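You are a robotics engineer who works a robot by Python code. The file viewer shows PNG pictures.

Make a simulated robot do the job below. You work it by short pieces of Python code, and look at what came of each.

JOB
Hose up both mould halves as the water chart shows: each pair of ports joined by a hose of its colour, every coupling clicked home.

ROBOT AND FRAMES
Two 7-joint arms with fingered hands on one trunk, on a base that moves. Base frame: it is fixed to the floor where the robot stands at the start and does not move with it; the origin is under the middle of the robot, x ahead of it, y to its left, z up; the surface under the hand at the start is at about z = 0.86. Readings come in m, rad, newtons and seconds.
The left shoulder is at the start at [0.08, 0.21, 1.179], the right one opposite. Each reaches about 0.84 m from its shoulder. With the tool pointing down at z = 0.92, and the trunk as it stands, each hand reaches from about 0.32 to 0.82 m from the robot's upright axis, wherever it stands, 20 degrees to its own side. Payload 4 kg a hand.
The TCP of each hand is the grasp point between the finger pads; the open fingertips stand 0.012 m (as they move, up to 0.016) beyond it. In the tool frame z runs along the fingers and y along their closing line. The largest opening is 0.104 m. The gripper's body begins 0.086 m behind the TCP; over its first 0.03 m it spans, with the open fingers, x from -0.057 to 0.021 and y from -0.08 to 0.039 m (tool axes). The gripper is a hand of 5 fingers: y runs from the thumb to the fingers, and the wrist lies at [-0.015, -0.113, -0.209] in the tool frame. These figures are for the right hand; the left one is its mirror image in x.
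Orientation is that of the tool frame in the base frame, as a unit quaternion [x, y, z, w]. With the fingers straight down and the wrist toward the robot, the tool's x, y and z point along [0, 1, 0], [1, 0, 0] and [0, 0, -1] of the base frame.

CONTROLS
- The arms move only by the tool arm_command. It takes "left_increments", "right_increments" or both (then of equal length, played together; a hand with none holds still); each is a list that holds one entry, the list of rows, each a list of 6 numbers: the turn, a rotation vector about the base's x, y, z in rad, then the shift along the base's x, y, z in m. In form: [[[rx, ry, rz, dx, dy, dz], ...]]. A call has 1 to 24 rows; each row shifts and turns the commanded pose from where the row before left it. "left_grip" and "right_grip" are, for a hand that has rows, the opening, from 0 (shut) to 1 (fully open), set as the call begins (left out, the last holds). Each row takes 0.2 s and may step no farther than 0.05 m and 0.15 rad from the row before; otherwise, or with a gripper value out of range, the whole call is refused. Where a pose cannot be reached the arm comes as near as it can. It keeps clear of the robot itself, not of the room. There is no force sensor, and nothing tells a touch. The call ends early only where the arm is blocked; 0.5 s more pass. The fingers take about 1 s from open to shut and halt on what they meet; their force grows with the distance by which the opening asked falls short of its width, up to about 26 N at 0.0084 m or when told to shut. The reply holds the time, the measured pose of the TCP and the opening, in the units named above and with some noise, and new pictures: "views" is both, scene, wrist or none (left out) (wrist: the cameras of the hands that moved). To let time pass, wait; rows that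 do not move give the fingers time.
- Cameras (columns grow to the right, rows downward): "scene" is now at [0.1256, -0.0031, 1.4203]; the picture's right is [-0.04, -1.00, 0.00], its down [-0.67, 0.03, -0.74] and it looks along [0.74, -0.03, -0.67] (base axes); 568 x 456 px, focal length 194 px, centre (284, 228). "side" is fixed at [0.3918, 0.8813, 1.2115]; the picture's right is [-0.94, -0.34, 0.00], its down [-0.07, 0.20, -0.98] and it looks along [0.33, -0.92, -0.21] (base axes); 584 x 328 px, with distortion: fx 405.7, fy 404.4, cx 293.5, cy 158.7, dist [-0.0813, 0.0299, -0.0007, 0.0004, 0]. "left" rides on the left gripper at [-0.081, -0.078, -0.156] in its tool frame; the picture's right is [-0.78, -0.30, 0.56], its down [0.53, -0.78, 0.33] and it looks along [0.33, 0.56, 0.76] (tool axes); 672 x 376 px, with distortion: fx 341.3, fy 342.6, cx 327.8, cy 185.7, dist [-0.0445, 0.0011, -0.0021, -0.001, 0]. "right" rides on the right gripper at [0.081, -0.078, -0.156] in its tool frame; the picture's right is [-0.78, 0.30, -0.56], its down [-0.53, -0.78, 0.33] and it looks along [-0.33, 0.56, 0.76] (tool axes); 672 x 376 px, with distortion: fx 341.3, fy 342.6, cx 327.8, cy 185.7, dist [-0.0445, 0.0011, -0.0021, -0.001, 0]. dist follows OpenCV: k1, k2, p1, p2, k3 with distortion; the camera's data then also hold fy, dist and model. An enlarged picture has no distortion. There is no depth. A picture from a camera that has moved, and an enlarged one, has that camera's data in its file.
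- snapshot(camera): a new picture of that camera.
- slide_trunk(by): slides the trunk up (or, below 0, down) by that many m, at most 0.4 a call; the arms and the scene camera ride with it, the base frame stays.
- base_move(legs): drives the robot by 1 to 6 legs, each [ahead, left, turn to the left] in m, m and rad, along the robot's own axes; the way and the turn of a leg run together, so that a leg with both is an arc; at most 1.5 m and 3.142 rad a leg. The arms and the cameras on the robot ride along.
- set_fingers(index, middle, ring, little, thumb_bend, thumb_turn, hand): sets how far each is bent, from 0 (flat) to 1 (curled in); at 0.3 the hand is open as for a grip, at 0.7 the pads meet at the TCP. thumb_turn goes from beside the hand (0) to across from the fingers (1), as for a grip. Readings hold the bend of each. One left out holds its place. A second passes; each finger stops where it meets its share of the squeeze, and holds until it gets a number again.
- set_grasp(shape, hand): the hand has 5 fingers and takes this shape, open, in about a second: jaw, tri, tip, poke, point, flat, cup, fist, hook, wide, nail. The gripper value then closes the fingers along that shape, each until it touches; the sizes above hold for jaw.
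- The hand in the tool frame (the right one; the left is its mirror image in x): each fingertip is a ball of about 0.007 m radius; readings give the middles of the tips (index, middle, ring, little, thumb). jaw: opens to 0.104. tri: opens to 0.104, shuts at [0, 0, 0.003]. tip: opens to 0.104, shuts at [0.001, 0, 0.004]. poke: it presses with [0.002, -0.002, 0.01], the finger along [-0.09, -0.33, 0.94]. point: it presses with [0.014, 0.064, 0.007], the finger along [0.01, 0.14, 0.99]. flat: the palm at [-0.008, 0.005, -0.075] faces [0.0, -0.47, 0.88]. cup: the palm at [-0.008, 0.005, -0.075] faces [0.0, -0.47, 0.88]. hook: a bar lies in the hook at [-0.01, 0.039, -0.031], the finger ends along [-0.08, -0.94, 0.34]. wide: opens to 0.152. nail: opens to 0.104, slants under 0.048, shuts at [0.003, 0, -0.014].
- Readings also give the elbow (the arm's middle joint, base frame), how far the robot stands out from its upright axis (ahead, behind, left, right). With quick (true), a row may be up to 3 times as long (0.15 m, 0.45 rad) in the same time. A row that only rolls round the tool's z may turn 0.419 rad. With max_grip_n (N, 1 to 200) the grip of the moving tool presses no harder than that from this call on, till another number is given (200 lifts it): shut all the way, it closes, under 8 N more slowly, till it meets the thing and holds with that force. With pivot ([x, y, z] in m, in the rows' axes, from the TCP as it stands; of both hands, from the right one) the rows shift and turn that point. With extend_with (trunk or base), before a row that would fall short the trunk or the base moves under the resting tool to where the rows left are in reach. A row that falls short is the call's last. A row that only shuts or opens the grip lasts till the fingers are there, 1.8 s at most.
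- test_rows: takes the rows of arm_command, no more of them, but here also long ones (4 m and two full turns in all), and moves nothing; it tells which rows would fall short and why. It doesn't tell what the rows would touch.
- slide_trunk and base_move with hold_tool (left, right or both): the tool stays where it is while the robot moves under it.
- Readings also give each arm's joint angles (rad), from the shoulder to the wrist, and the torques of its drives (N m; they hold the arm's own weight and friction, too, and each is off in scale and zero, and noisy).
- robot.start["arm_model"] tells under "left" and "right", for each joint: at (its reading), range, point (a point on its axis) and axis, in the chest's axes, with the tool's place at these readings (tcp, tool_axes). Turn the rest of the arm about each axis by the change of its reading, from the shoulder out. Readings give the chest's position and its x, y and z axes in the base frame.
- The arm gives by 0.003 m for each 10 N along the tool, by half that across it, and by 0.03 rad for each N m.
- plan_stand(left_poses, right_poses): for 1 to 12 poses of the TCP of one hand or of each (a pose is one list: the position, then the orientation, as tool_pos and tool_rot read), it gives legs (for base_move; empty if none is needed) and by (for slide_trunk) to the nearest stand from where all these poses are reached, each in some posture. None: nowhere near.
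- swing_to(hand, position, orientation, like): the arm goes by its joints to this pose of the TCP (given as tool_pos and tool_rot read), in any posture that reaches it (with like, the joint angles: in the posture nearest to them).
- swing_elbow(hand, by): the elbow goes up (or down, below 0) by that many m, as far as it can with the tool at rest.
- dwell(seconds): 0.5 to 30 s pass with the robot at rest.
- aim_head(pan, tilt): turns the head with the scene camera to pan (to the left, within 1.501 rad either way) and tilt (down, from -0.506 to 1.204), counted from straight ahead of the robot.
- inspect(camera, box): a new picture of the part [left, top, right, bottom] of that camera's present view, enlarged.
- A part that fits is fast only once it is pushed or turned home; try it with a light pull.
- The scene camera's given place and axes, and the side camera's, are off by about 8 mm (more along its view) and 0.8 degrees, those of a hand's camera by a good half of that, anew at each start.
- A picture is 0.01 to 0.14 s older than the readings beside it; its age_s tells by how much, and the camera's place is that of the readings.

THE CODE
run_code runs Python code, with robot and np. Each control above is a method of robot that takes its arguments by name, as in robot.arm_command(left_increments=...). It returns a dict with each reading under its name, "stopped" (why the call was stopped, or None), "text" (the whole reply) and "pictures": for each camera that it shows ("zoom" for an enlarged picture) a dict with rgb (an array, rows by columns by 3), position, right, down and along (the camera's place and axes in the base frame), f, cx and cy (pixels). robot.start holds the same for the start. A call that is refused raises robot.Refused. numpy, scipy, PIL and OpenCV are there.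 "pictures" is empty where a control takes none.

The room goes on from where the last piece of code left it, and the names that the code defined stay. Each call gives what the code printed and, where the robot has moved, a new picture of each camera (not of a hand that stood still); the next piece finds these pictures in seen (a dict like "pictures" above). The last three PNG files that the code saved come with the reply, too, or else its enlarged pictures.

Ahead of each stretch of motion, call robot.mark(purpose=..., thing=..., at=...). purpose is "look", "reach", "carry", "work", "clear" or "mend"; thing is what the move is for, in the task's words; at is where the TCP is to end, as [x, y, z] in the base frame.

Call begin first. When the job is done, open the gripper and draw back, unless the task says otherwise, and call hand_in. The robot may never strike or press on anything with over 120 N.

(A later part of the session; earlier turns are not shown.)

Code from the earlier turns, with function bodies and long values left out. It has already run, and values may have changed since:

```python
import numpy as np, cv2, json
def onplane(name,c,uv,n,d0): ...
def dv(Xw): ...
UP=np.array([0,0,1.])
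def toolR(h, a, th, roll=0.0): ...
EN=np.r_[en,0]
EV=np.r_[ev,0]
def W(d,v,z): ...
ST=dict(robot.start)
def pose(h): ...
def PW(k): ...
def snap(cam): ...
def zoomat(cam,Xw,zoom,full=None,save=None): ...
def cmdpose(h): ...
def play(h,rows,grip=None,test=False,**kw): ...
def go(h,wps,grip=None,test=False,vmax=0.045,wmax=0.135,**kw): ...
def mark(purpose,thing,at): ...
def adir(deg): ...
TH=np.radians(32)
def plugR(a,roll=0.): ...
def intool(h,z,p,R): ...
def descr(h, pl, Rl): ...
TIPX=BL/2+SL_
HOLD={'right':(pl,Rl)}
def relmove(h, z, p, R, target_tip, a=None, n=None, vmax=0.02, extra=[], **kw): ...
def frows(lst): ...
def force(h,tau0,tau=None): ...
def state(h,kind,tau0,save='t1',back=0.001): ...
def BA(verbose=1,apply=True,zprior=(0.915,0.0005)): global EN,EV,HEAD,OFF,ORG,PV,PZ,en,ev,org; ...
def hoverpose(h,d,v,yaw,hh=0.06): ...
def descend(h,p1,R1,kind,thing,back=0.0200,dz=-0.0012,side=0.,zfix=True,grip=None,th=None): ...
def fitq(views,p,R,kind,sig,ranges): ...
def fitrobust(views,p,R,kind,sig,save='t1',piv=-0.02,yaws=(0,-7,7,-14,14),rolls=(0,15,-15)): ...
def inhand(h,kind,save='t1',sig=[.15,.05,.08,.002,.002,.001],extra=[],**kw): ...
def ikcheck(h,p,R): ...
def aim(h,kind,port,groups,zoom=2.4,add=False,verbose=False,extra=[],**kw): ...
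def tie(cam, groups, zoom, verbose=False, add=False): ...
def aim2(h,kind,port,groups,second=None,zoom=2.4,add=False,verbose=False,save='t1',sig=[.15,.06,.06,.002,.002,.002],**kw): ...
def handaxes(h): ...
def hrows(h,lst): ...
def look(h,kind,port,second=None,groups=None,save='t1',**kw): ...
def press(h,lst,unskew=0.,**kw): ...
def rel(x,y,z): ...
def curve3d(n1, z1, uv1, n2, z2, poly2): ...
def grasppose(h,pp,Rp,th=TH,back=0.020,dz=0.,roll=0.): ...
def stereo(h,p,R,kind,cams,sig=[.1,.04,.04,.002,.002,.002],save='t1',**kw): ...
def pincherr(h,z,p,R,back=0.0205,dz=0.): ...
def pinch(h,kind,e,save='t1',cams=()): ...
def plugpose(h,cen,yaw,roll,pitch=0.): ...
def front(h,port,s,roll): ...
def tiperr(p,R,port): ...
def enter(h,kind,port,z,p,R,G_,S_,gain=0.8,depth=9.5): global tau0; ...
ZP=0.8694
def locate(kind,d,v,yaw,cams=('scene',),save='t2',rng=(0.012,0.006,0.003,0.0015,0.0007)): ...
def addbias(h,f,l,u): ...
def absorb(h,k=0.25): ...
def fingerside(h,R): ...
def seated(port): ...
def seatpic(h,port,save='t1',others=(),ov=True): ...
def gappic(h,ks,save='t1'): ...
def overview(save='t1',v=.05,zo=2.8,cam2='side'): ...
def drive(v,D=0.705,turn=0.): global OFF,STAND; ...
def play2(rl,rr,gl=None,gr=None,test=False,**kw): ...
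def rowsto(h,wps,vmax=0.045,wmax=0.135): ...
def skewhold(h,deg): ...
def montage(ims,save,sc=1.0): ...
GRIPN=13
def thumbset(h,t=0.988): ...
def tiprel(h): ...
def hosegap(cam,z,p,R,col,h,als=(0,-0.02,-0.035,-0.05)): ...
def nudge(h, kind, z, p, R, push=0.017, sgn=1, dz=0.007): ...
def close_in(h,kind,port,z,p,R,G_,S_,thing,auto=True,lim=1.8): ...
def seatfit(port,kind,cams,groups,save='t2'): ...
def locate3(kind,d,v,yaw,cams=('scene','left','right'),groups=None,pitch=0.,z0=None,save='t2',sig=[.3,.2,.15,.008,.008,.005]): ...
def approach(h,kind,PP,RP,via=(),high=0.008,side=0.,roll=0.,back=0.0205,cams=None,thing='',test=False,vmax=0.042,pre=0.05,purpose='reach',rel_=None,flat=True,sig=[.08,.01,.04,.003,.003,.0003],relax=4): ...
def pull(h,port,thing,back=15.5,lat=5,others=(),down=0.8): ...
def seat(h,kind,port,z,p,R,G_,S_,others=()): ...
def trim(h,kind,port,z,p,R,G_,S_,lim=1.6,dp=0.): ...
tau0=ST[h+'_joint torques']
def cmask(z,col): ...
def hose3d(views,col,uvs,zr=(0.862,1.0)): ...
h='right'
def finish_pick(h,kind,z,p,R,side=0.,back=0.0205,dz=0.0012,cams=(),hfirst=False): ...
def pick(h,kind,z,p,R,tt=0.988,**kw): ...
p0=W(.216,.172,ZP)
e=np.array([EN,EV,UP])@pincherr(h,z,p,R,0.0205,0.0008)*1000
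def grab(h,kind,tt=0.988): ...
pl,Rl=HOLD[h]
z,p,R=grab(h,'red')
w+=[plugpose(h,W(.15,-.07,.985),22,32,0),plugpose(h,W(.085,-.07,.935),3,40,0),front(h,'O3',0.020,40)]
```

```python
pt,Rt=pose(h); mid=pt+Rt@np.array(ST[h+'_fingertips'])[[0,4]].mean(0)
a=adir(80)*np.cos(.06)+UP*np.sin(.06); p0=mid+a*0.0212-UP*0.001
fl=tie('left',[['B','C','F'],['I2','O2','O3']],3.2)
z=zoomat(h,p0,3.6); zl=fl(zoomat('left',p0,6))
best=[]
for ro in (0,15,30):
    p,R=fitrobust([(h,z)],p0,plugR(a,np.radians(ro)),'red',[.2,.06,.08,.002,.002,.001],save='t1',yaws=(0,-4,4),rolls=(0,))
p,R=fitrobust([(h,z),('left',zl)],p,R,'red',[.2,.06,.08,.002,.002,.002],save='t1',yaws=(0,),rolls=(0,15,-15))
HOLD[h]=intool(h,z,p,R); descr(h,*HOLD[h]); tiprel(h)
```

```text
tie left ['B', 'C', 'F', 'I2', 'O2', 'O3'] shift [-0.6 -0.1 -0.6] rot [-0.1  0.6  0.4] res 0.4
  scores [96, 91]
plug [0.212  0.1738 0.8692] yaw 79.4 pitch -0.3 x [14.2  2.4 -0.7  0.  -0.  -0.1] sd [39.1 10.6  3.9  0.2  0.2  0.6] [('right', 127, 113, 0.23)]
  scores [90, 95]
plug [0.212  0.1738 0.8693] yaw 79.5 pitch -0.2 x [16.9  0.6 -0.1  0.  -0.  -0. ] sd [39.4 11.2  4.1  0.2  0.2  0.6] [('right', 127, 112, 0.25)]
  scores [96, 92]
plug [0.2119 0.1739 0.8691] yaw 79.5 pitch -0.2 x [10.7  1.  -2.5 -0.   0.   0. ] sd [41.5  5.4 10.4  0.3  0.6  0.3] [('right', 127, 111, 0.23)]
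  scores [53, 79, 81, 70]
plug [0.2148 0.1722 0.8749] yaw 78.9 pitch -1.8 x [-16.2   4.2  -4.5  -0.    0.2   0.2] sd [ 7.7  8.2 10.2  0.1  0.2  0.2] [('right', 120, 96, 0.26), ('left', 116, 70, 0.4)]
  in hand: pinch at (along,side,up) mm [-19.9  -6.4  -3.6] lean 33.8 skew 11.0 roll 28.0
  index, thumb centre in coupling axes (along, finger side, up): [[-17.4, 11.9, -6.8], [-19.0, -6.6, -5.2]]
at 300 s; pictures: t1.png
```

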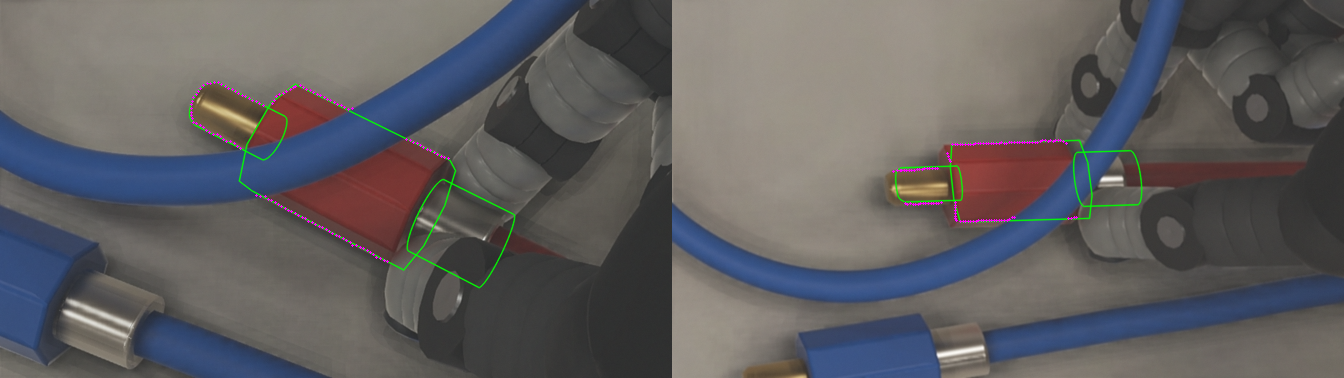

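```python
p,R=fitrobust([(h,z)],W(.212,.1738,.8692),plugR(adir(79.5),np.radians(25)),'red',[.2,.03,.04,.001,.001,.0005],save='t1',yaws=(0,),rolls=(0,15,-15))
HOLD[h]=intool(h,z,p,R); descr(h,*HOLD[h]); tiprel(h)
w=[plugpose(h,W(.213,.13,.878),80,0,0),plugpose(h,W(.222,.075,.92),76,0,0)]
HOLD[h]=skewhold(h,-5)
w+=[plugpose(h,W(.205,.0,.985),58,10,0),plugpose(h,W(.15,-.072,.985),22,32,0),plugpose(h,W(.085,-.072,.935),3,40,0),front(h,'O3',0.020,40)]
for q in w: print(ikcheck(h,*q))
mark('carry','left coupling of first red hose to OUT 3',w[-1][0])
go(h,w,vmax=0.03,wmax=0.135); absorb(h)
print(ST[h+'_fingertips'][0],ST[h+'_fingertips'][4])
G_=[['O3','O4','I4']]; S_=[('left',[['I2','I4','O2','O4']],4)]
z,p,R=aim2(h,'red','O3',G_,S_,yaws=(0,-6,6,-12,12),sig=[.15,.12,.08,.002,.002,.002]); tiprel(h)
montage([zoomat('left',W(.12,-.12,.92),2.6),zoomat('scene',W(.15,-.12,.88),3)],'t2')
```

```text
scores [94, 90, 95, 89]
plug [0.212  0.1738 0.8693] yaw 79.5 pitch -0.2 x [13.9  0.2 -0.2  0.  -0.  -0. ] sd [36.8  5.3 10.1  0.2  0.5  0.3] [('right', 127, 112, 0.24)]
  in hand: pinch at (along,side,up) mm [-22.3  -1.    0.7] lean 32.1 skew 10.4 roll 39.3
  index, thumb centre in coupling axes (along, finger side, up): [[-19.8, 9.3, -0.7], [-21.2, -9.2, 0.9]]
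(array([ 0.36,  0.29, -0.94,  1.6 ,  0.24, -0.94,  0.81]), np.float64(0.0), np.float64(0.97))
(array([ 0.52,  0.2 , -0.91,  1.81,  0.25, -1.11,  0.71]), np.float64(0.0), np.float64(0.75))
(array([ 0.48,  0.36, -0.76,  1.97,  0.19, -1.52,  1.13]), np.float64(0.0), np.float64(0.49))
(array([ 0.43,  0.49, -0.58,  1.8 ,  0.25, -1.69,  1.71]), np.float64(0.0), np.float64(0.32))
(array([ 0.24,  0.52, -0.45,  1.52,  0.14, -1.49,  2.05]), np.float64(0.0), np.float64(0.52))
(array([ 0.14,  0.59, -0.4 ,  1.32,  0.1 , -1.39,  2.13]), np.float64(0.0), np.float64(0.62))
right 19 rows; t 304.3 dvz [ 0.0749 -0.0605  0.9152] err mm [-2.1  3.1 -1. ] rot mrad [-1.  8.  3.] w 0.0052 q [0.209, 0.613, -0.529, 1.333, 0.15, -1.393, 2.189]
[0.001, 0.0079, 0.0047] [0.0048, -0.0108, 0.0033]
  tie right ['O3', 'O4', 'I4'] shift [-0.3  0.2  0.4] rot [-0.5 -0.7 -0. ] res 0.3
  tie left ['I2', 'I4', 'O2', 'O4'] shift [-0.6 -0.2 -0.6] rot [-0.2  0.9  0.1] res 0.4
  scores [119, 117, 117, 115]
plug [ 0.0471 -0.0593  0.9125] yaw -3.6 pitch -5.7 x [-6.3 -0.1 -0.2 -0.   0.  -0. ] sd [18.6  2.5  4.5  0.1  0.1  0. ] [('right', 155, 149, 0.3), ('left', 119, 118, 0.32)]
  in hand: pinch at (along,side,up) mm [-22.8  -0.8   0.7] lean 33.8 skew 11.7 roll 40.3
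  TIP - PORT (fwd,left,up) mm [-19.14  -0.54  -5.57]
  index, thumb centre in coupling axes (along, finger side, up): [[-20.2, 9.1, -0.5], [-21.6, -9.7, 2.7]]
at 304 s; pictures: scene, right, side, t1.png, t2.png
```

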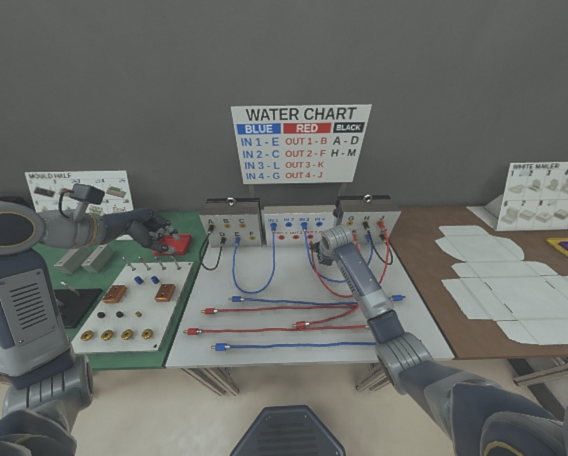

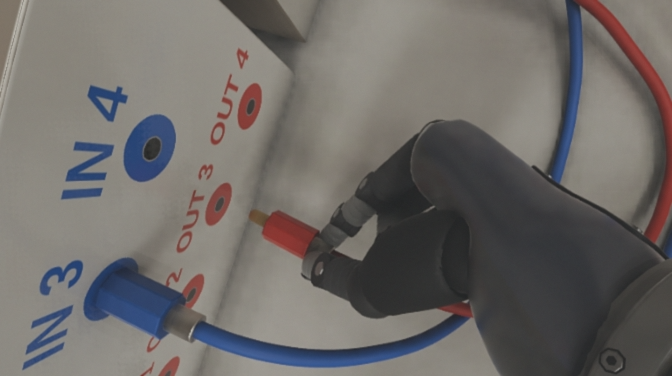

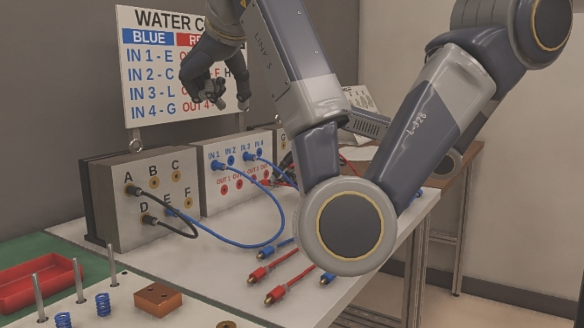

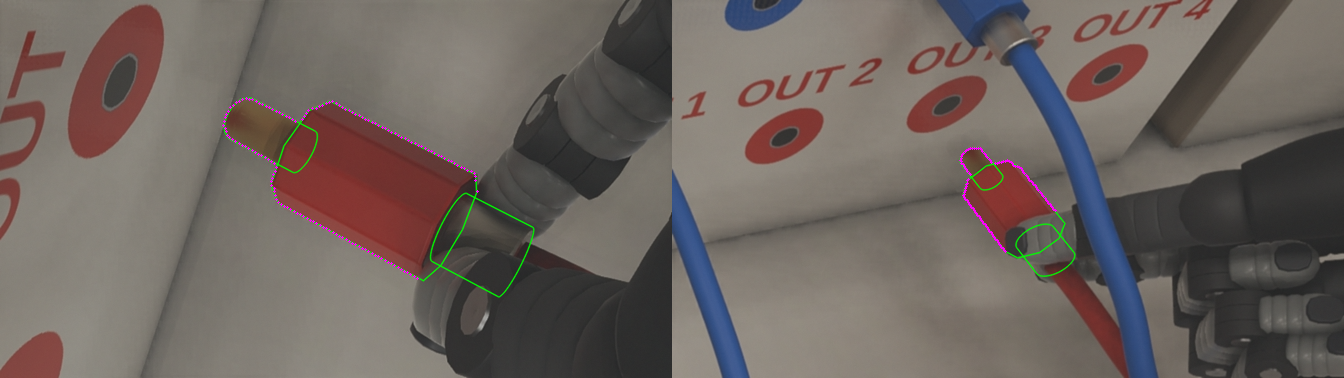

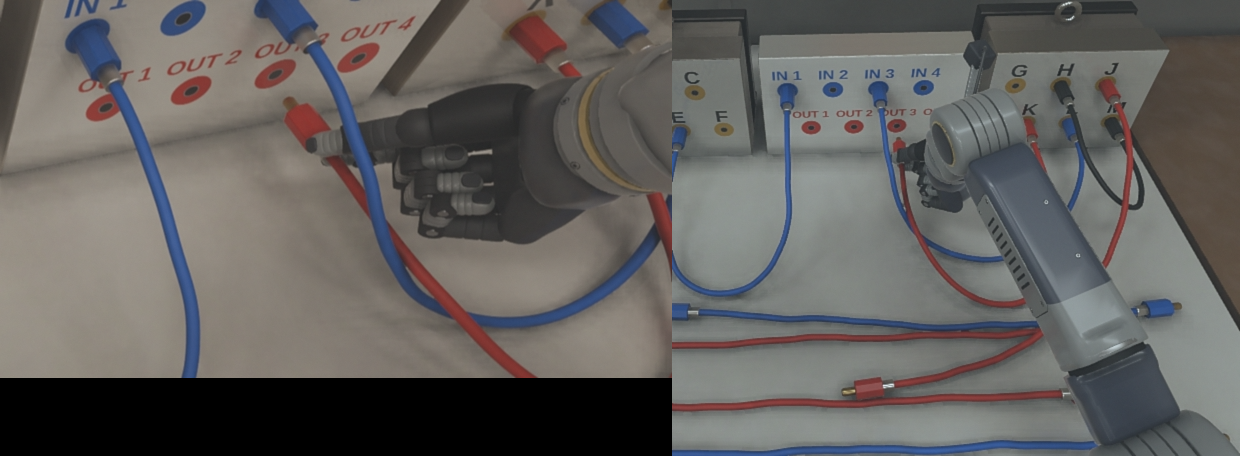

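```python
G_=[['O4','I4']]
z,p,R=close_in(h,'red','O3',z,p,R,G_,S_,'left coupling of first red hose')
```

```text
right 2 rows; t 305.4 dvz [ 0.057  -0.0639  0.9156] err mm [ 0.9  1.9 -0.7] rot mrad [-3. -1. -4.] w 0.0052 q [0.241, 0.585, -0.534, 1.321, 0.145, -1.244, 2.108]
  tie right ['O4', 'I4'] shift [-0.6  0.4 -0.6] rot [ 0.6  0.2 -0.1] res 0.2
  tie left ['I2', 'I4', 'O2', 'O4'] shift [-0.6 -0.2 -0.7] rot [-0.2  0.9  0.2] res 0.4
  scores [120, 119, 120, 119]
plug [ 0.0306 -0.0619  0.9158] yaw -1.0 pitch 0.6 x [-1.3  0.1 -0.8  0.   0.  -0. ] sd [18.3  2.3  4.2  0.   0.1  0. ] [('right', 151, 147, 0.21), ('left', 117, 117, 0.19)]
  in hand: pinch at (along,side,up) mm [-22.9  -0.6   0.8] lean 33.1 skew 12.1 roll 40.3
  TIP - PORT (fwd,left,up) mm [-2.43 -1.88  0.88]
  index, thumb centre in coupling axes (along, finger side, up): [[-20.2, 9.0, -0.4], [-21.8, -9.8, 2.9]]
  NOT ENTERED [-2.4 -1.9  0.9] 1.2
at 305 s; pictures: scene, right, side, t1.png
```

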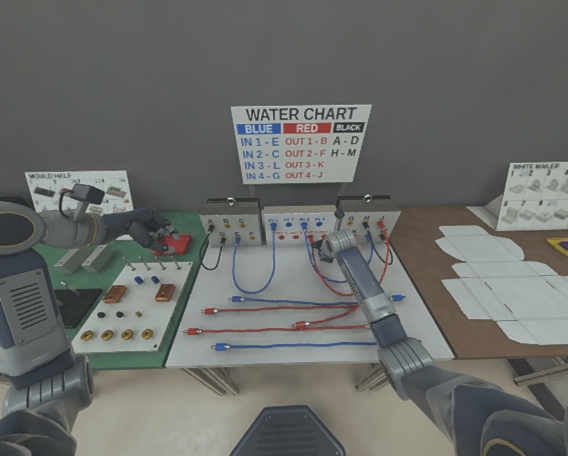

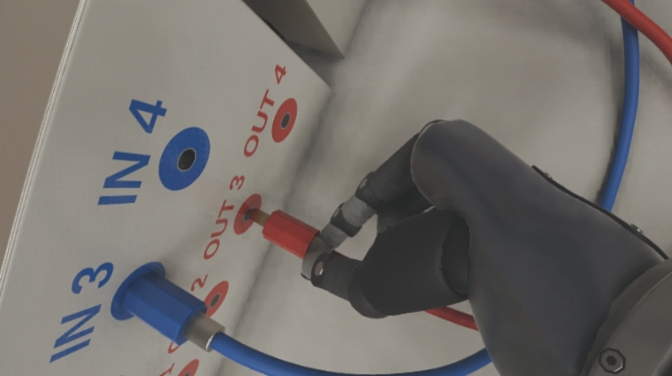

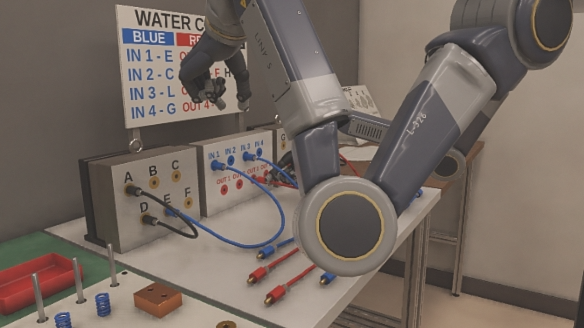

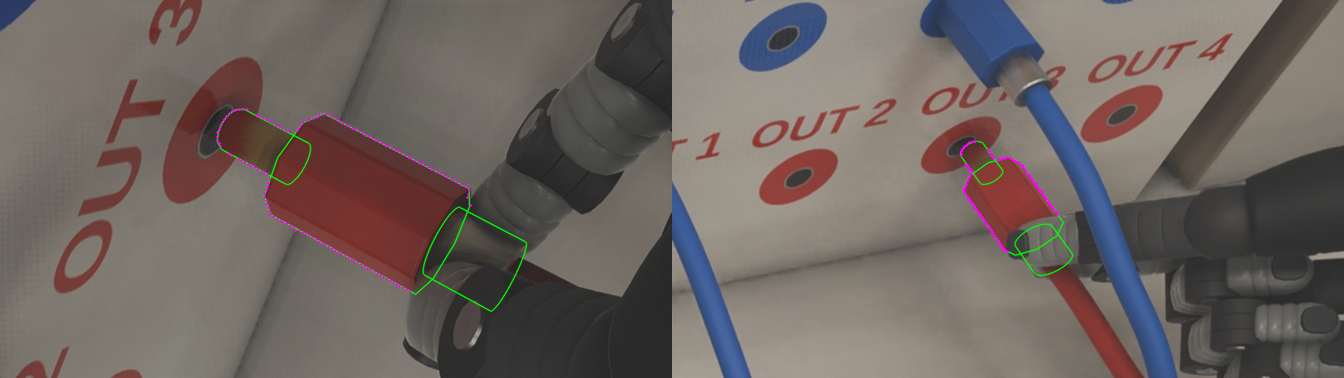

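```python
def enter(h,kind,port,z,p,R,G_,S_,gain=0.9,depth=10.5):
    global tau0
    tau0=ST[h+'_joint torques']; e=tiperr(p,R,port); x0=max(e[0],-1.9); tip=p+R[:,0]*TIPX
    tgt=PW(port)+(EN*x0+(EV*e[1]+UP*e[2])*(1-gain))/1000
    r0=relmove(h,z,p,R,tgt,vmax=0.02); s=(depth-x0)
    et,eu=handaxes(h)
    play(h,np.vstack([r0,hrows(h,[(s*.2,0,0),(s*.4,0.3,0.15),(s*.4,0.4,0.15)])]))
    z,p,R=look(h,kind,port,S_,G_); tiprel(h); return z,p,R
z,p,R=enter(h,'red','O3',z,p,R,G_,S_)
if tiperr(p,R,'O3')[0]>3.5: z,p,R=seat(h,'red','O3',z,p,R,G_,S_,others=('left',))
```

```text
right 4 rows; t 306.6 dvz [ 0.0458 -0.0652  0.9136] err mm [-1.  -0.6 -3.2] rot mrad [-5. -0. -3.] w 0.0051 q [0.229, 0.627, -0.524, 1.255, 0.178, -1.23, 2.079]
  F fwd,thumbward,handward 4.3 0.5 1.3 idx [0.001, 0.0079, 0.0047] thumb [0.0038, -0.011, 0.0047]
  tie right ['O4', 'I4'] shift [ 0.1  0.2 -0.6] rot [-0.9 -0.7  0.3] res 0.2
  tie left ['I2', 'I4', 'O2', 'O4'] shift [-0.5 -0.1 -0.6] rot [-0.2  0.9  0.2] res 0.4
  scores [94, 94, 95, 93]
plug [ 0.021  -0.0613  0.9143] yaw 1.6 pitch 1.8 x [-5.3 -0.6 -1.2  0.  -0.   0. ] sd [19.5  2.9  5.3  0.1  0.1  0. ] [('right', 137, 118, 0.32), ('left', 115, 93, 0.17)]
  in hand: pinch at (along,side,up) mm [-22.1  -0.5   1. ] lean 32.7 skew 9.7 roll 40.2
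  TIP - PORT (fwd,left,up) mm [ 7.1   0.   -0.05]
  rear is off (thumbward,handward) deg -2.4 -0.4
  index, thumb centre in coupling axes (along, finger side, up): [[-19.7, 9.1, -0.1], [-20.6, -9.9, 1.4]]
right 3 rows; t 307.4 dvz [ 0.0457 -0.0644  0.9168] err mm [-3.1 -1.5 -1.8] rot mrad [-7.  6. -2.] w 0.0051 q [0.225, 0.637, -0.522, 1.246, 0.18, -1.234, 2.08]
  F fwd,thumbward,handward 7.5 1.2 1.2 idx [0.0014, 0.0091, 0.0051] thumb [0.0038, -0.011, 0.0047]
  tie right ['O4', 'I4'] shift [-0.2  1.  -0.4] rot [-1.3 -0.8  0.4] res 0.3
  tie left ['I2', 'I4', 'O2', 'O4'] shift [-0.4  0.9  1.4] rot [-1.4  0.6 -0.5] res 0.4
  scores [94, 93, 93, 93]
plug [ 0.02   -0.0609  0.915 ] yaw 0.9 pitch 0.8 x [ 0.8 -0.2  2.5  0.   0.  -0. ] sd [19.3  3.2  5.8  0.1  0.1  0. ] [('right', 130, 118, 0.3), ('left', 102, 86, 0.23)]
  in hand: pinch at (along,side,up) mm [-21.8  -0.1   1.1] lean 32.8 skew 10.8 roll 40.1
  TIP - PORT (fwd,left,up) mm [8.14 0.   0.09]
  rear is off (thumbward,handward) deg -1.2 -0.0
  index, thumb centre in coupling axes (along, finger side, up): [[-18.5, 10.0, 0.1], [-20.5, -10.1, 1.7]]
  press [13.1  5.5  0. ]
right 5 rows; t 308.7 dvz [ 0.0379 -0.062   0.9166] err mm [-8.4 -3.4 -5.5] rot mrad [ 2. 15. -4.] w 0.0053 q [0.201, 0.677, -0.511, 1.189, 0.197, -1.23, 2.082]
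  F fwd,thumbward,handward 24.1 4.6 -0.9 idx [0.001, 0.0101, 0.0053] thumb [0.0021, -0.0106, 0.0032]
at 309 s; pictures: scene, right, side, t1.png, t2.png
```

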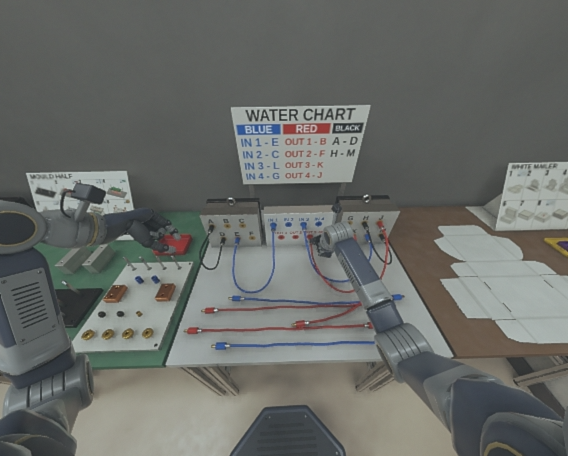

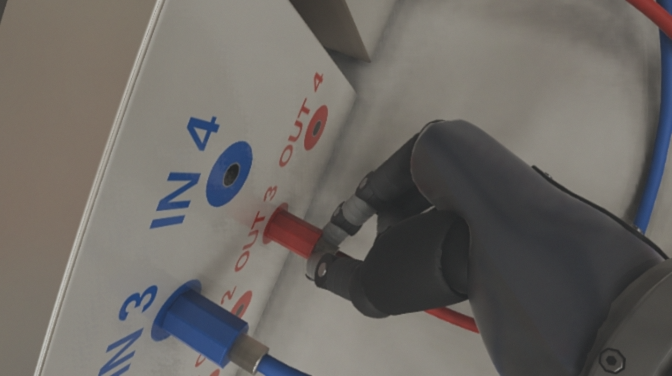

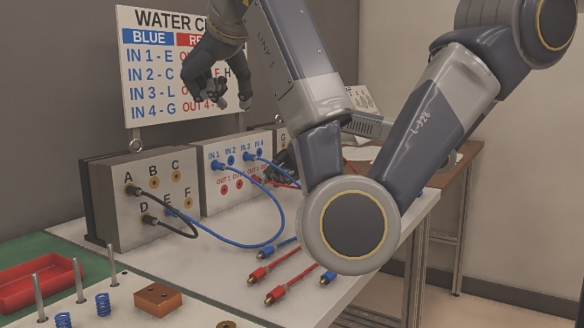

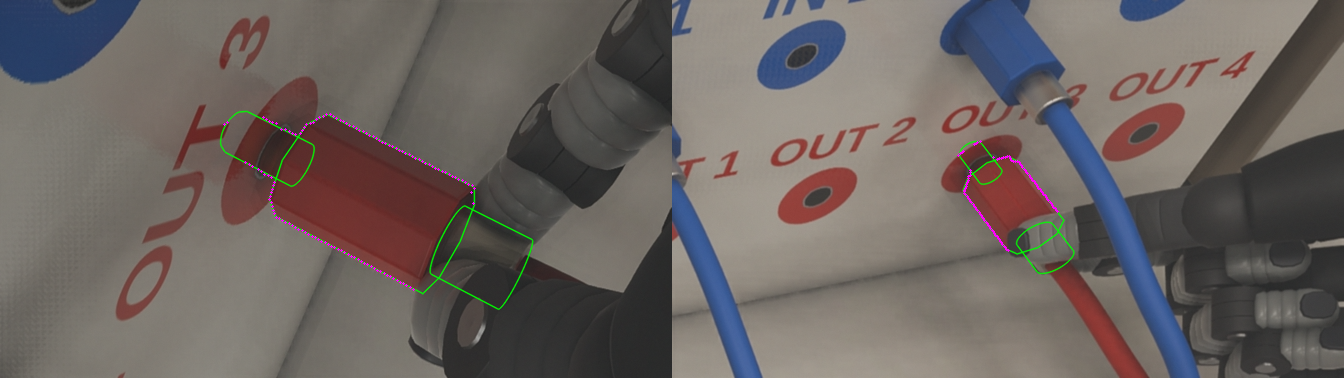

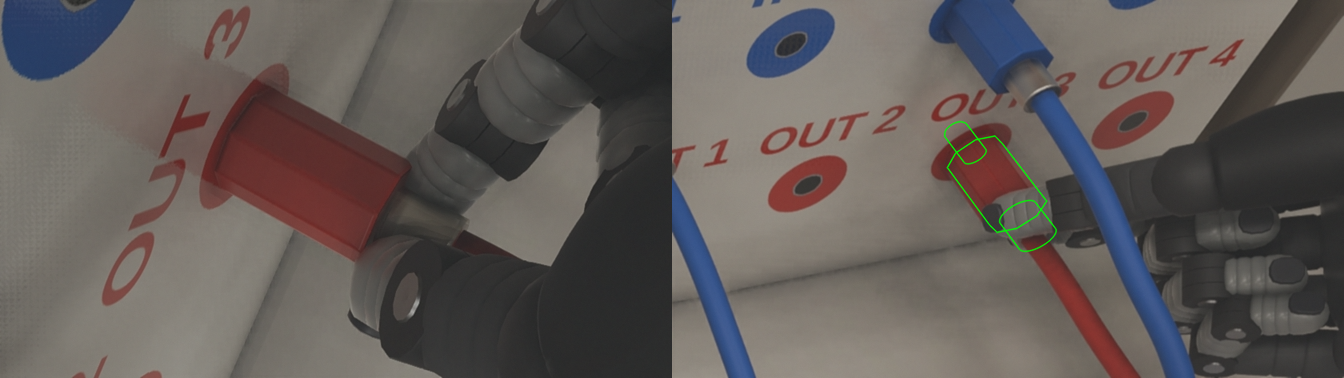

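```python
pull(h,'O3','coupling in OUT 3',back=15.5,lat=6,others=('left',),down=0.8)
sc=snap('scene'); print(dv(onplane('scene',sc,(300,324),UP,ZP)))
X=onplane('scene',sc,(300,324),UP,ZP)
PP,RP=locate('red',dv(X)[0],dv(X)[1],97,cams=('scene','left'),save='t2')
for c in('left','scene'): hosegap(c,zoomat(c,PP,5),PP,RP,'red',h)
```

```text
right 3 rows; t 309.8 dvz [ 0.0423 -0.0627  0.9184] err mm [2.7 0.  0.8] rot mrad [-1. -3. -3.] w 0.0056 q [0.218, 0.634, -0.511, 1.251, 0.176, -1.229, 2.082]
  F fwd,thumbward,handward -6.0 0.1 0.7 idx [0.0017, 0.0102, 0.0045] thumb [0.0043, -0.0106, 0.0024]
[0.3321 0.0082 0.8694]
plug [0.335  0.0057 0.8697] yaw 96.7 pitch 0.0 x [-112.8   -0.5   -4.5   -2.1    3.2    0.3] sd [19.7  4.6  3.1  0.1  0.   0.2] [('scene', 104, 74, 0.48), ('left', 146, 118, 0.27)]
   left red (offset to finger side, width): [(0, [(-4.2, 22.2)]), (-0.02, [(-13.9, 5.7), (-1.0, 15.9)]), (-0.035, [(-15.4, 6.3), (-0.6, 6.0)]), (-0.05, [(-16.8, 6.0), (-0.1, 6.3)])]
   scene red (offset to finger side, width): [(0, [(-12.3, 6.0), (2.1, 18.6)]), (-0.02, [(-13.5, 6.0)]), (-0.035, [(-15.3, 5.4), (2.1, 7.2)]), (-0.05, [(-16.6, 6.3), (2.3, 6.3)])]
at 310 s; pictures: scene, right, left, side, t1.png, t2.png
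```

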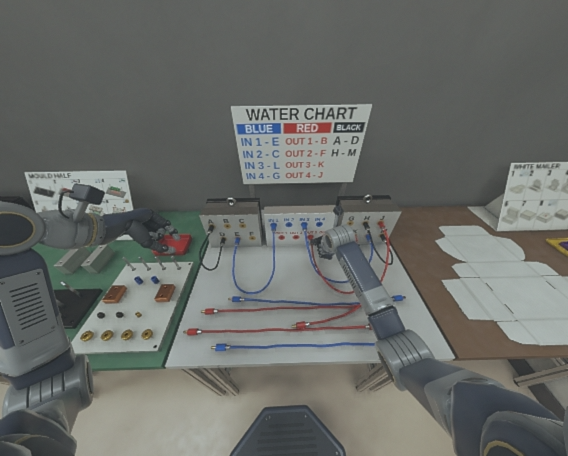

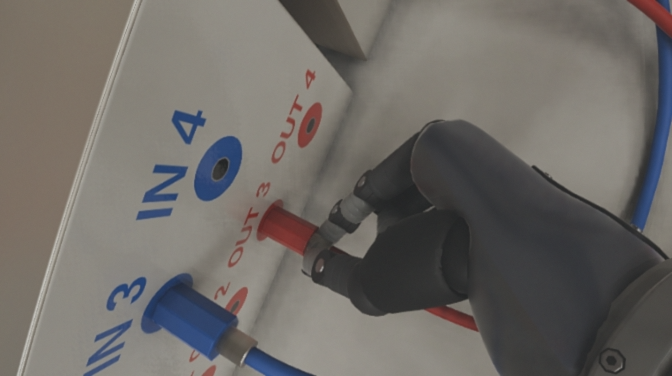

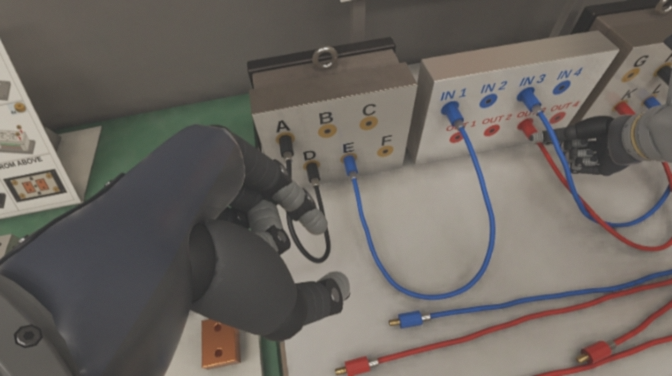

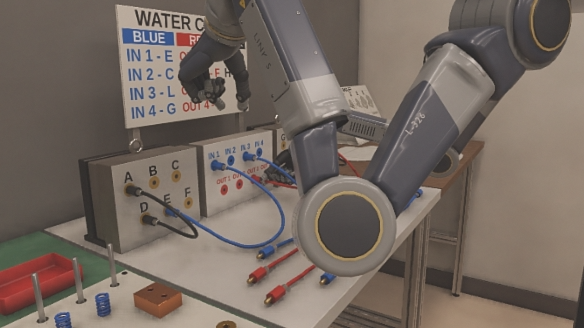

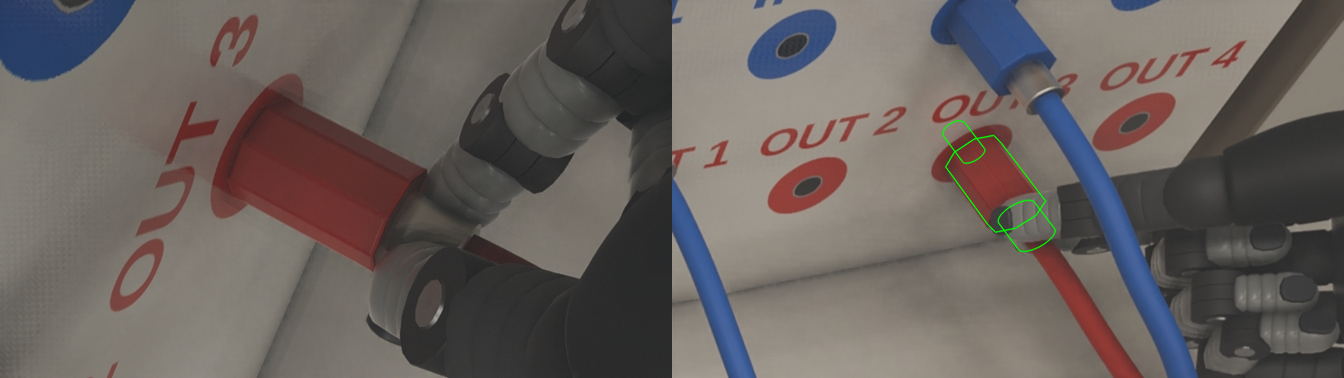

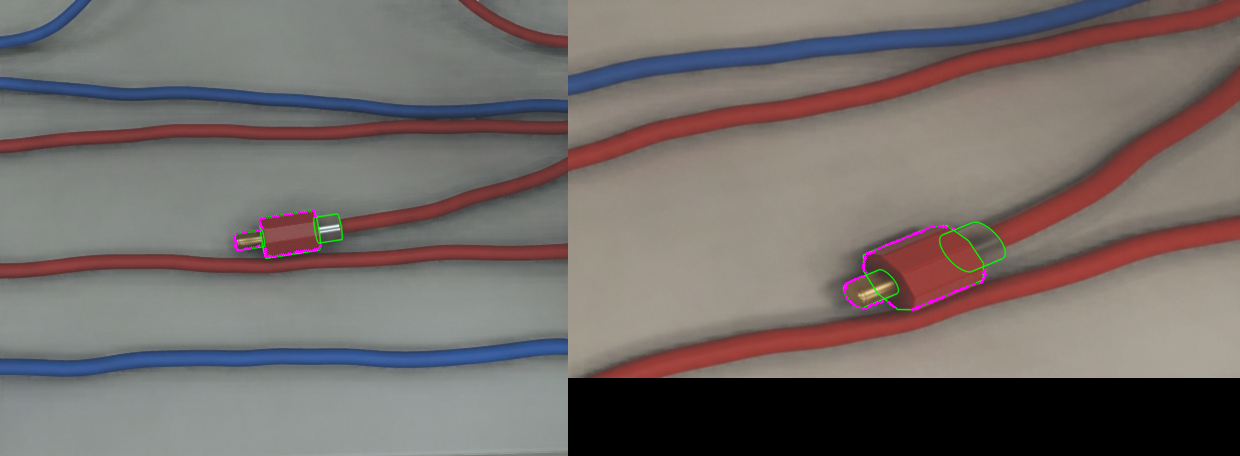

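```python
via=[(W(.125,-.10,1.01),toolR(h,adir(25),TH,np.radians(22))),(W(.26,-.05,0.99),toolR(h,adir(72),TH,0))]
pg,Rg=grasppose(h,PP,RP); print(ikcheck(h,pg,Rg))
z,p,R=approach(h,'red',PP,RP,via=via,high=0.016,side=0.003,back=0.012,thing='left coupling of second red hose',rel_='coupling in OUT 3',cams=(),relax=3)
```

```text
(array([ 0.62, -0.31, -0.47,  1.99,  0.53, -1.2 , -0.19]), np.float64(0.0), np.float64(0.58))
(array([ 0.62, -0.29, -0.51,  2.03,  0.49, -1.23, -0.11]), np.float64(0.0), np.float64(0.54))
right 2 rows; t 310.8 dvz [ 0.0416 -0.0629  0.917 ] err mm [ 0.4 -0.2 -0.6] rot mrad [-1. -1. -2.] w 0.0262 q [0.216, 0.639, -0.51, 1.243, 0.182, -1.227, 2.077]
right 16 rows; t 314.5 dvz [ 0.3314 -0.0067  0.8883] err mm [-1.6  1.5 -1.4] rot mrad [ 4. -0. -2.] w 0.0254 q [0.829, -0.354, -0.66, 2.03, 0.466, -1.257, -0.195]
  scores [87, 87]
plug [0.3351 0.0063 0.8696] yaw 97.2 pitch -0.2 x [-0.5 -0.9  0.1 -0.   0.   0. ] sd [11.6  7.7  2.3  0.1  0.   0.3] [('right', 144, 122, 0.43)]
  in hand: pinch at (along,side,up) mm [-10.9  -6.9  15.1] lean 32.3 skew -0.5 roll -17.7
pinch err [ -0.7  -9.8 -15.3]
at 314 s; pictures: scene, right, side, t1.png
```

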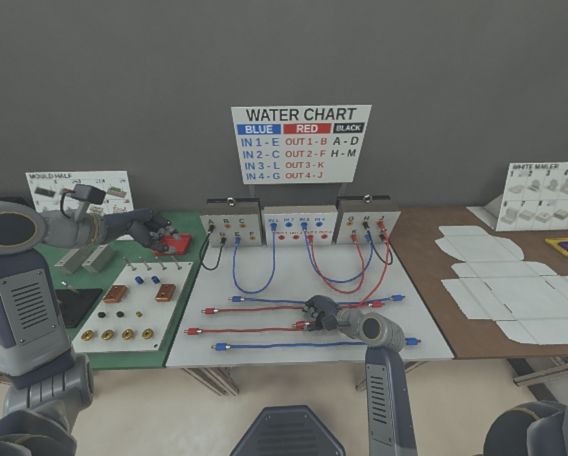

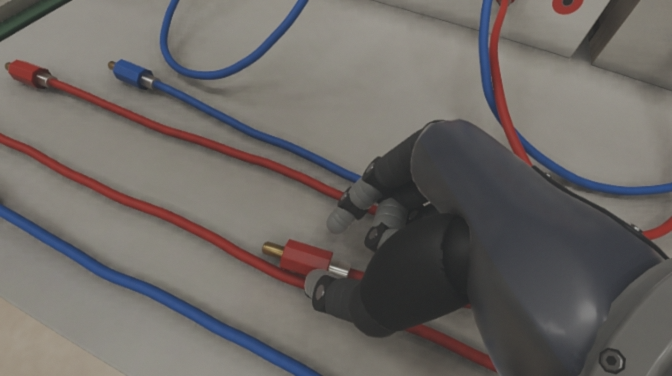

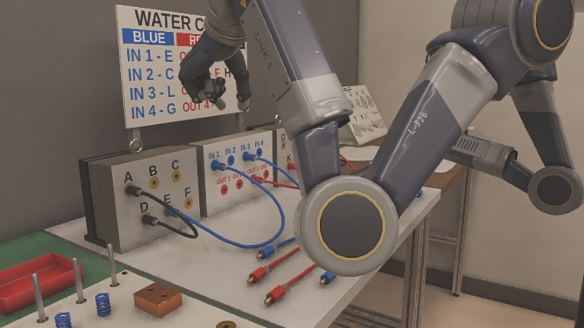

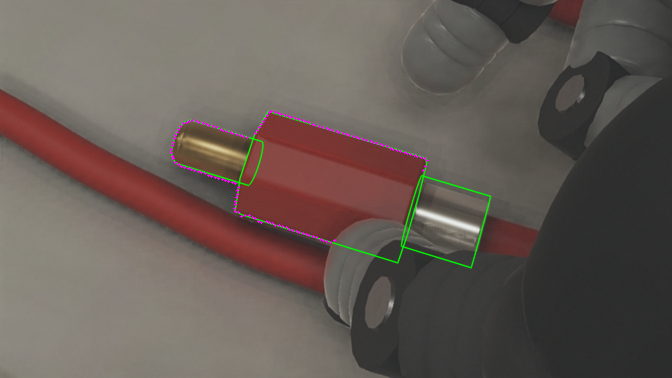

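```python
z,p,R=nudge(h,'red',z,p,R,push=0.018)
hosegap('left',zoomat('left',p,5),p,R,'red',h)
```

```text
right 6 rows; t 316.2 dvz [ 0.3118 -0.0158  0.8795] err mm [-0.2 -0.6 -0.4] rot mrad [-0.  1. -4.] w 0.0254 q [0.843, -0.267, -0.675, 1.957, 0.503, -1.243, -0.173]
  scores [135, 136, 128, 136]
plug [0.3152 0.0079 0.8695] yaw 94.2 pitch 0.7 x [ 0.7 -0.4  0.3 -0.   0.   0. ] sd [9.3 4.2 3.7 0.1 0.2 0.2] [('right', 164, 154, 0.13)]
  in hand: pinch at (along,side,up) mm [-21.5   0.1   8.7] lean 31.5 skew 2.4 roll 16.0
pinch err [-2.4  0.9 -7.2]
   left red (offset to finger side, width): [(0, [(-30.7, 6.3), (-0.3, 16.8), (37.4, 6.3)]), (-0.02, [(-31.3, 5.7), (-0.1, 15.3), (35.6, 5.7)]), (-0.035, [(-32.4, 6.0), (0.3, 6.0)]), (-0.05, [(0.3, 6.0)])]
at 316 s; pictures: scene, right, side, t1.png
```

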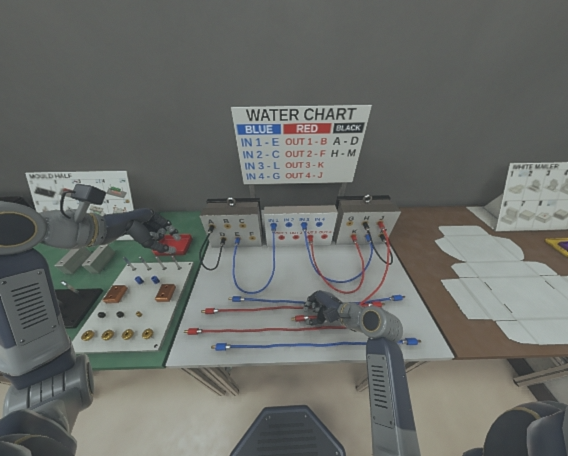

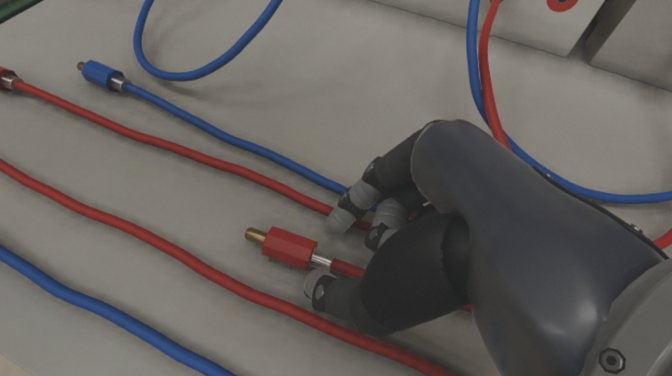

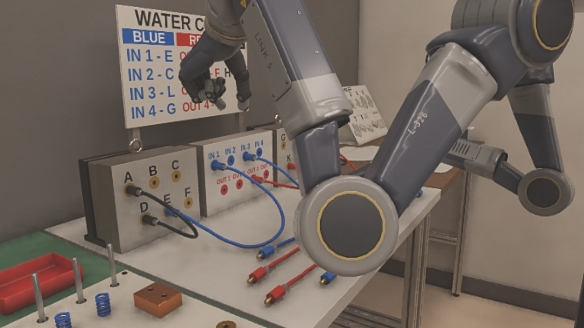

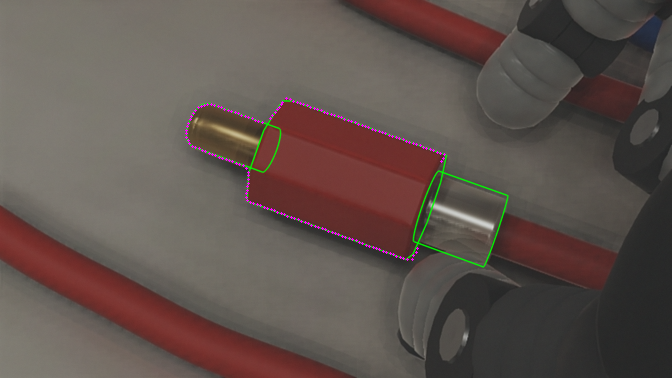

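```python
z,p,R=pick(h,'red',z,p,R,tt=0.99)
w=[plugpose(h,W(.313,.003,.905),90,0,0),plugpose(h,W(.275,-.03,.985),75,0,0),plugpose(h,W(.19,-.09,1.015),42,8,0),plugpose(h,W(.11,-.12,.965),12,12,0),plugpose(h,W(.075,-.12,.925),2,12,0),front(h,'O4',0.020,12)]
for q in w+[front(h,'O4',-0.022,12)]: print(ikcheck(h,*q))
rows=rowsto(h,w,0.03,0.135)
r=robot.test_rows(right_increments=[np.vstack([rows,[[0,0,0,*(EN*0.045)]]]).tolist()]); print(len(rows),r['text'][:300])
```

```text
right 2 rows; t 316.9 dvz [ 0.3147 -0.0125  0.8728] err mm [-0.7  1.7  0.5] rot mrad [-0.  1. -4.] w 0.0254 q [0.838, -0.284, -0.665, 1.943, 0.504, -1.223, -0.197]
right 1 rows; t 318.2 dvz [ 0.3147 -0.0124  0.8728] err mm [-0.7  1.8  0.5] rot mrad [-0.  1. -4.] w 0.0083 q [0.838, -0.284, -0.665, 1.943, 0.503, -1.223, -0.195]
  tips [0.002, 0.0075, 0.0042] [0.0003, -0.0118, 0.0027] bend [0.69, 0.94, 0.97, 0.98, 0.66, 1.0]
  scores [127, 127, 142, 126]
plug [0.3185 0.0094 0.8691] yaw 99.4 pitch 0.7 x [-0.2 -0.  -0.   0.  -0.  -0. ] sd [14.7  6.8  8.5  0.2  0.6  0.5] [('right', 164, 158, 0.13)]
  in hand: pinch at (along,side,up) mm [-20.3  -0.6   1.2] lean 31.4 skew -2.8 roll 27.3
  index, thumb centre in coupling axes (along, finger side, up): [[-19.2, 9.2, 1.1], [-20.4, -10.2, 1.5]]
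  thumb set: tips [0.0037, 0.0083, 0.0039] [0.0033, -0.0118, 0.0031] w 0.0052
  scores [138, 139, 137, 106]
plug [0.3176 0.0123 0.8697] yaw 99.0 pitch 3.6 x [-0.1 -0.  -0.1 -0.   0.   0. ] sd [14.2  6.3  8.   0.1  0.5  0.4] [('right', 164, 159, 0.13)]
  in hand: pinch at (along,side,up) mm [-22.9   0.8   1.3] lean 28.5 skew -2.5 roll 27.9
  index, thumb centre in coupling axes (along, finger side, up): [[-20.4, 8.8, 2.9], [-20.3, -11.3, 3.4]]
(array([ 0.79, -0.31, -0.73,  2.1 ,  0.27, -1.22,  0.07]), np.float64(0.0), np.float64(0.47))
(array([ 0.84,  0.01, -0.95,  2.24,  0.1 , -1.46,  0.64]), np.float64(0.0), np.float64(0.33))
(array([ 0.63,  0.55, -0.93,  2.03,  0.07, -1.79,  1.49]), np.float64(0.0), np.float64(0.22))
(array([ 0.37,  0.66, -0.81,  1.59, -0.09, -1.79,  2.  ]), np.float64(0.0), np.float64(0.21))
(array([ 0.23,  0.72, -0.76,  1.32, -0.13, -1.72,  2.22]), np.float64(0.0), np.float64(0.29))
(array([ 0.16,  0.78, -0.72,  1.15, -0.12, -1.65,  2.26]), np.float64(0.0), np.float64(0.35))
(array([ 0.08,  0.9 , -0.66,  0.92, -0.1 , -1.55,  2.25]), np.float64(0.0), np.float64(0.46))
17 every row is in reach
right fingertips at the last pose, as now bent (base frame): [[0.824, -0.16, 0.916], [0.788, -0.147, 0.962], [0.771, -0.14, 0.962], [0.759, -0.136, 0.963], [0.828, -0.141, 0.921]]
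at 319 s; pictures: scene, right, side, t1.png, t2.png
```

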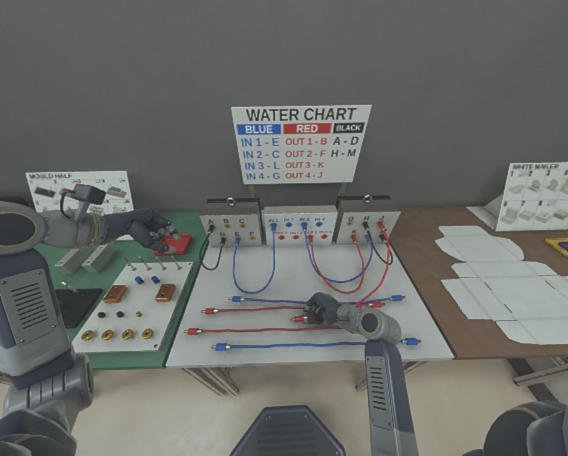

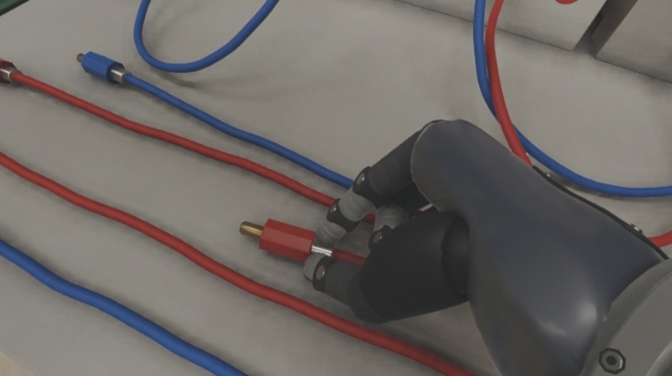

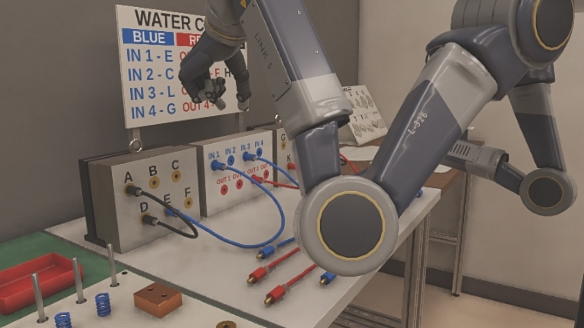

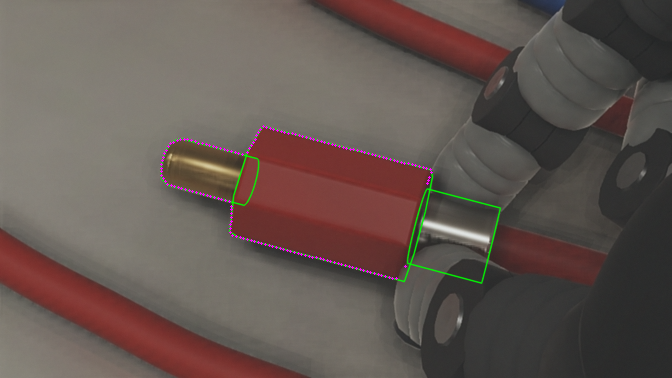

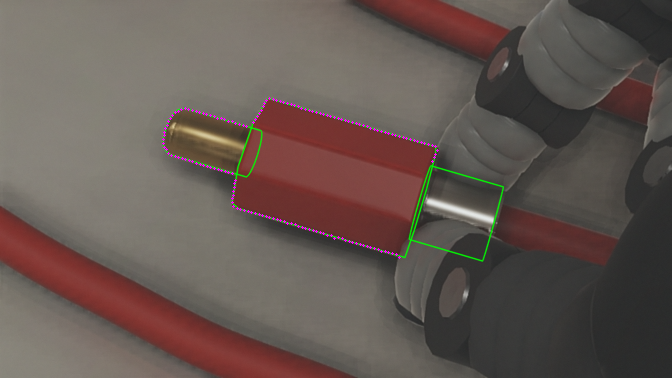

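```python
mark('carry','left coupling of second red hose to OUT 4',w[-1][0])
play(h,rows); absorb(h)
print(ST[h+'_fingertips'][0],ST[h+'_fingertips'][4])
G_=[['O4','I4']]; S_=[('left',[['I2','I4','O2','O4']],4)]
z,p,R=aim2(h,'red','O4',G_,S_,yaws=(0,-6,6,-12,12),sig=[.15,.12,.08,.002,.002,.002]); tiprel(h)
montage([zoomat('left',W(.12,-.16,.92),2.6),zoomat('scene',W(.15,-.16,.88),3)],'t2')
```

```text
right 17 rows; t 323.2 dvz [ 0.0714 -0.1228  0.9191] err mm [ 1.8 -1.1 -0.5] rot mrad [-5. -3. -1.] w 0.0051 q [0.152, 0.775, -0.696, 1.159, -0.143, -1.651, 2.246]
[0.0037, 0.0083, 0.0039] [0.0034, -0.0111, 0.0031]
  tie right ['O4', 'I4'] shift [-0.5  0.3 -0.5] rot [-0.3 -0.2  0.1] res 0.1
  tie left ['I2', 'I4', 'O2', 'O4'] shift [ 1.4 -0.   1. ] rot [ 0.1 -0.7 -0.2] res 0.3
  scores [140, 139, 80, 109]
plug [ 0.0433 -0.1223  0.9176] yaw -0.9 pitch 5.0 x [-1.5  0.4 -0.6 -0.   0.   0. ] sd [7.7 4.  5.2 0.  0.1 0.1] [('right', 171, 161, 0.14), ('left', 121, 106, 0.39)]
  in hand: pinch at (along,side,up) mm [-22.9   0.2   0.9] lean 23.6 skew -2.6 roll 27.1
  TIP - PORT (fwd,left,up) mm [-15.31  -2.27   4.76]
  index, thumb centre in coupling axes (along, finger side, up): [[-20.3, 9.2, 2.0], [-20.0, -10.2, 2.6]]
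at 323 s; pictures: scene, right, side, t1.png, t2.png
```

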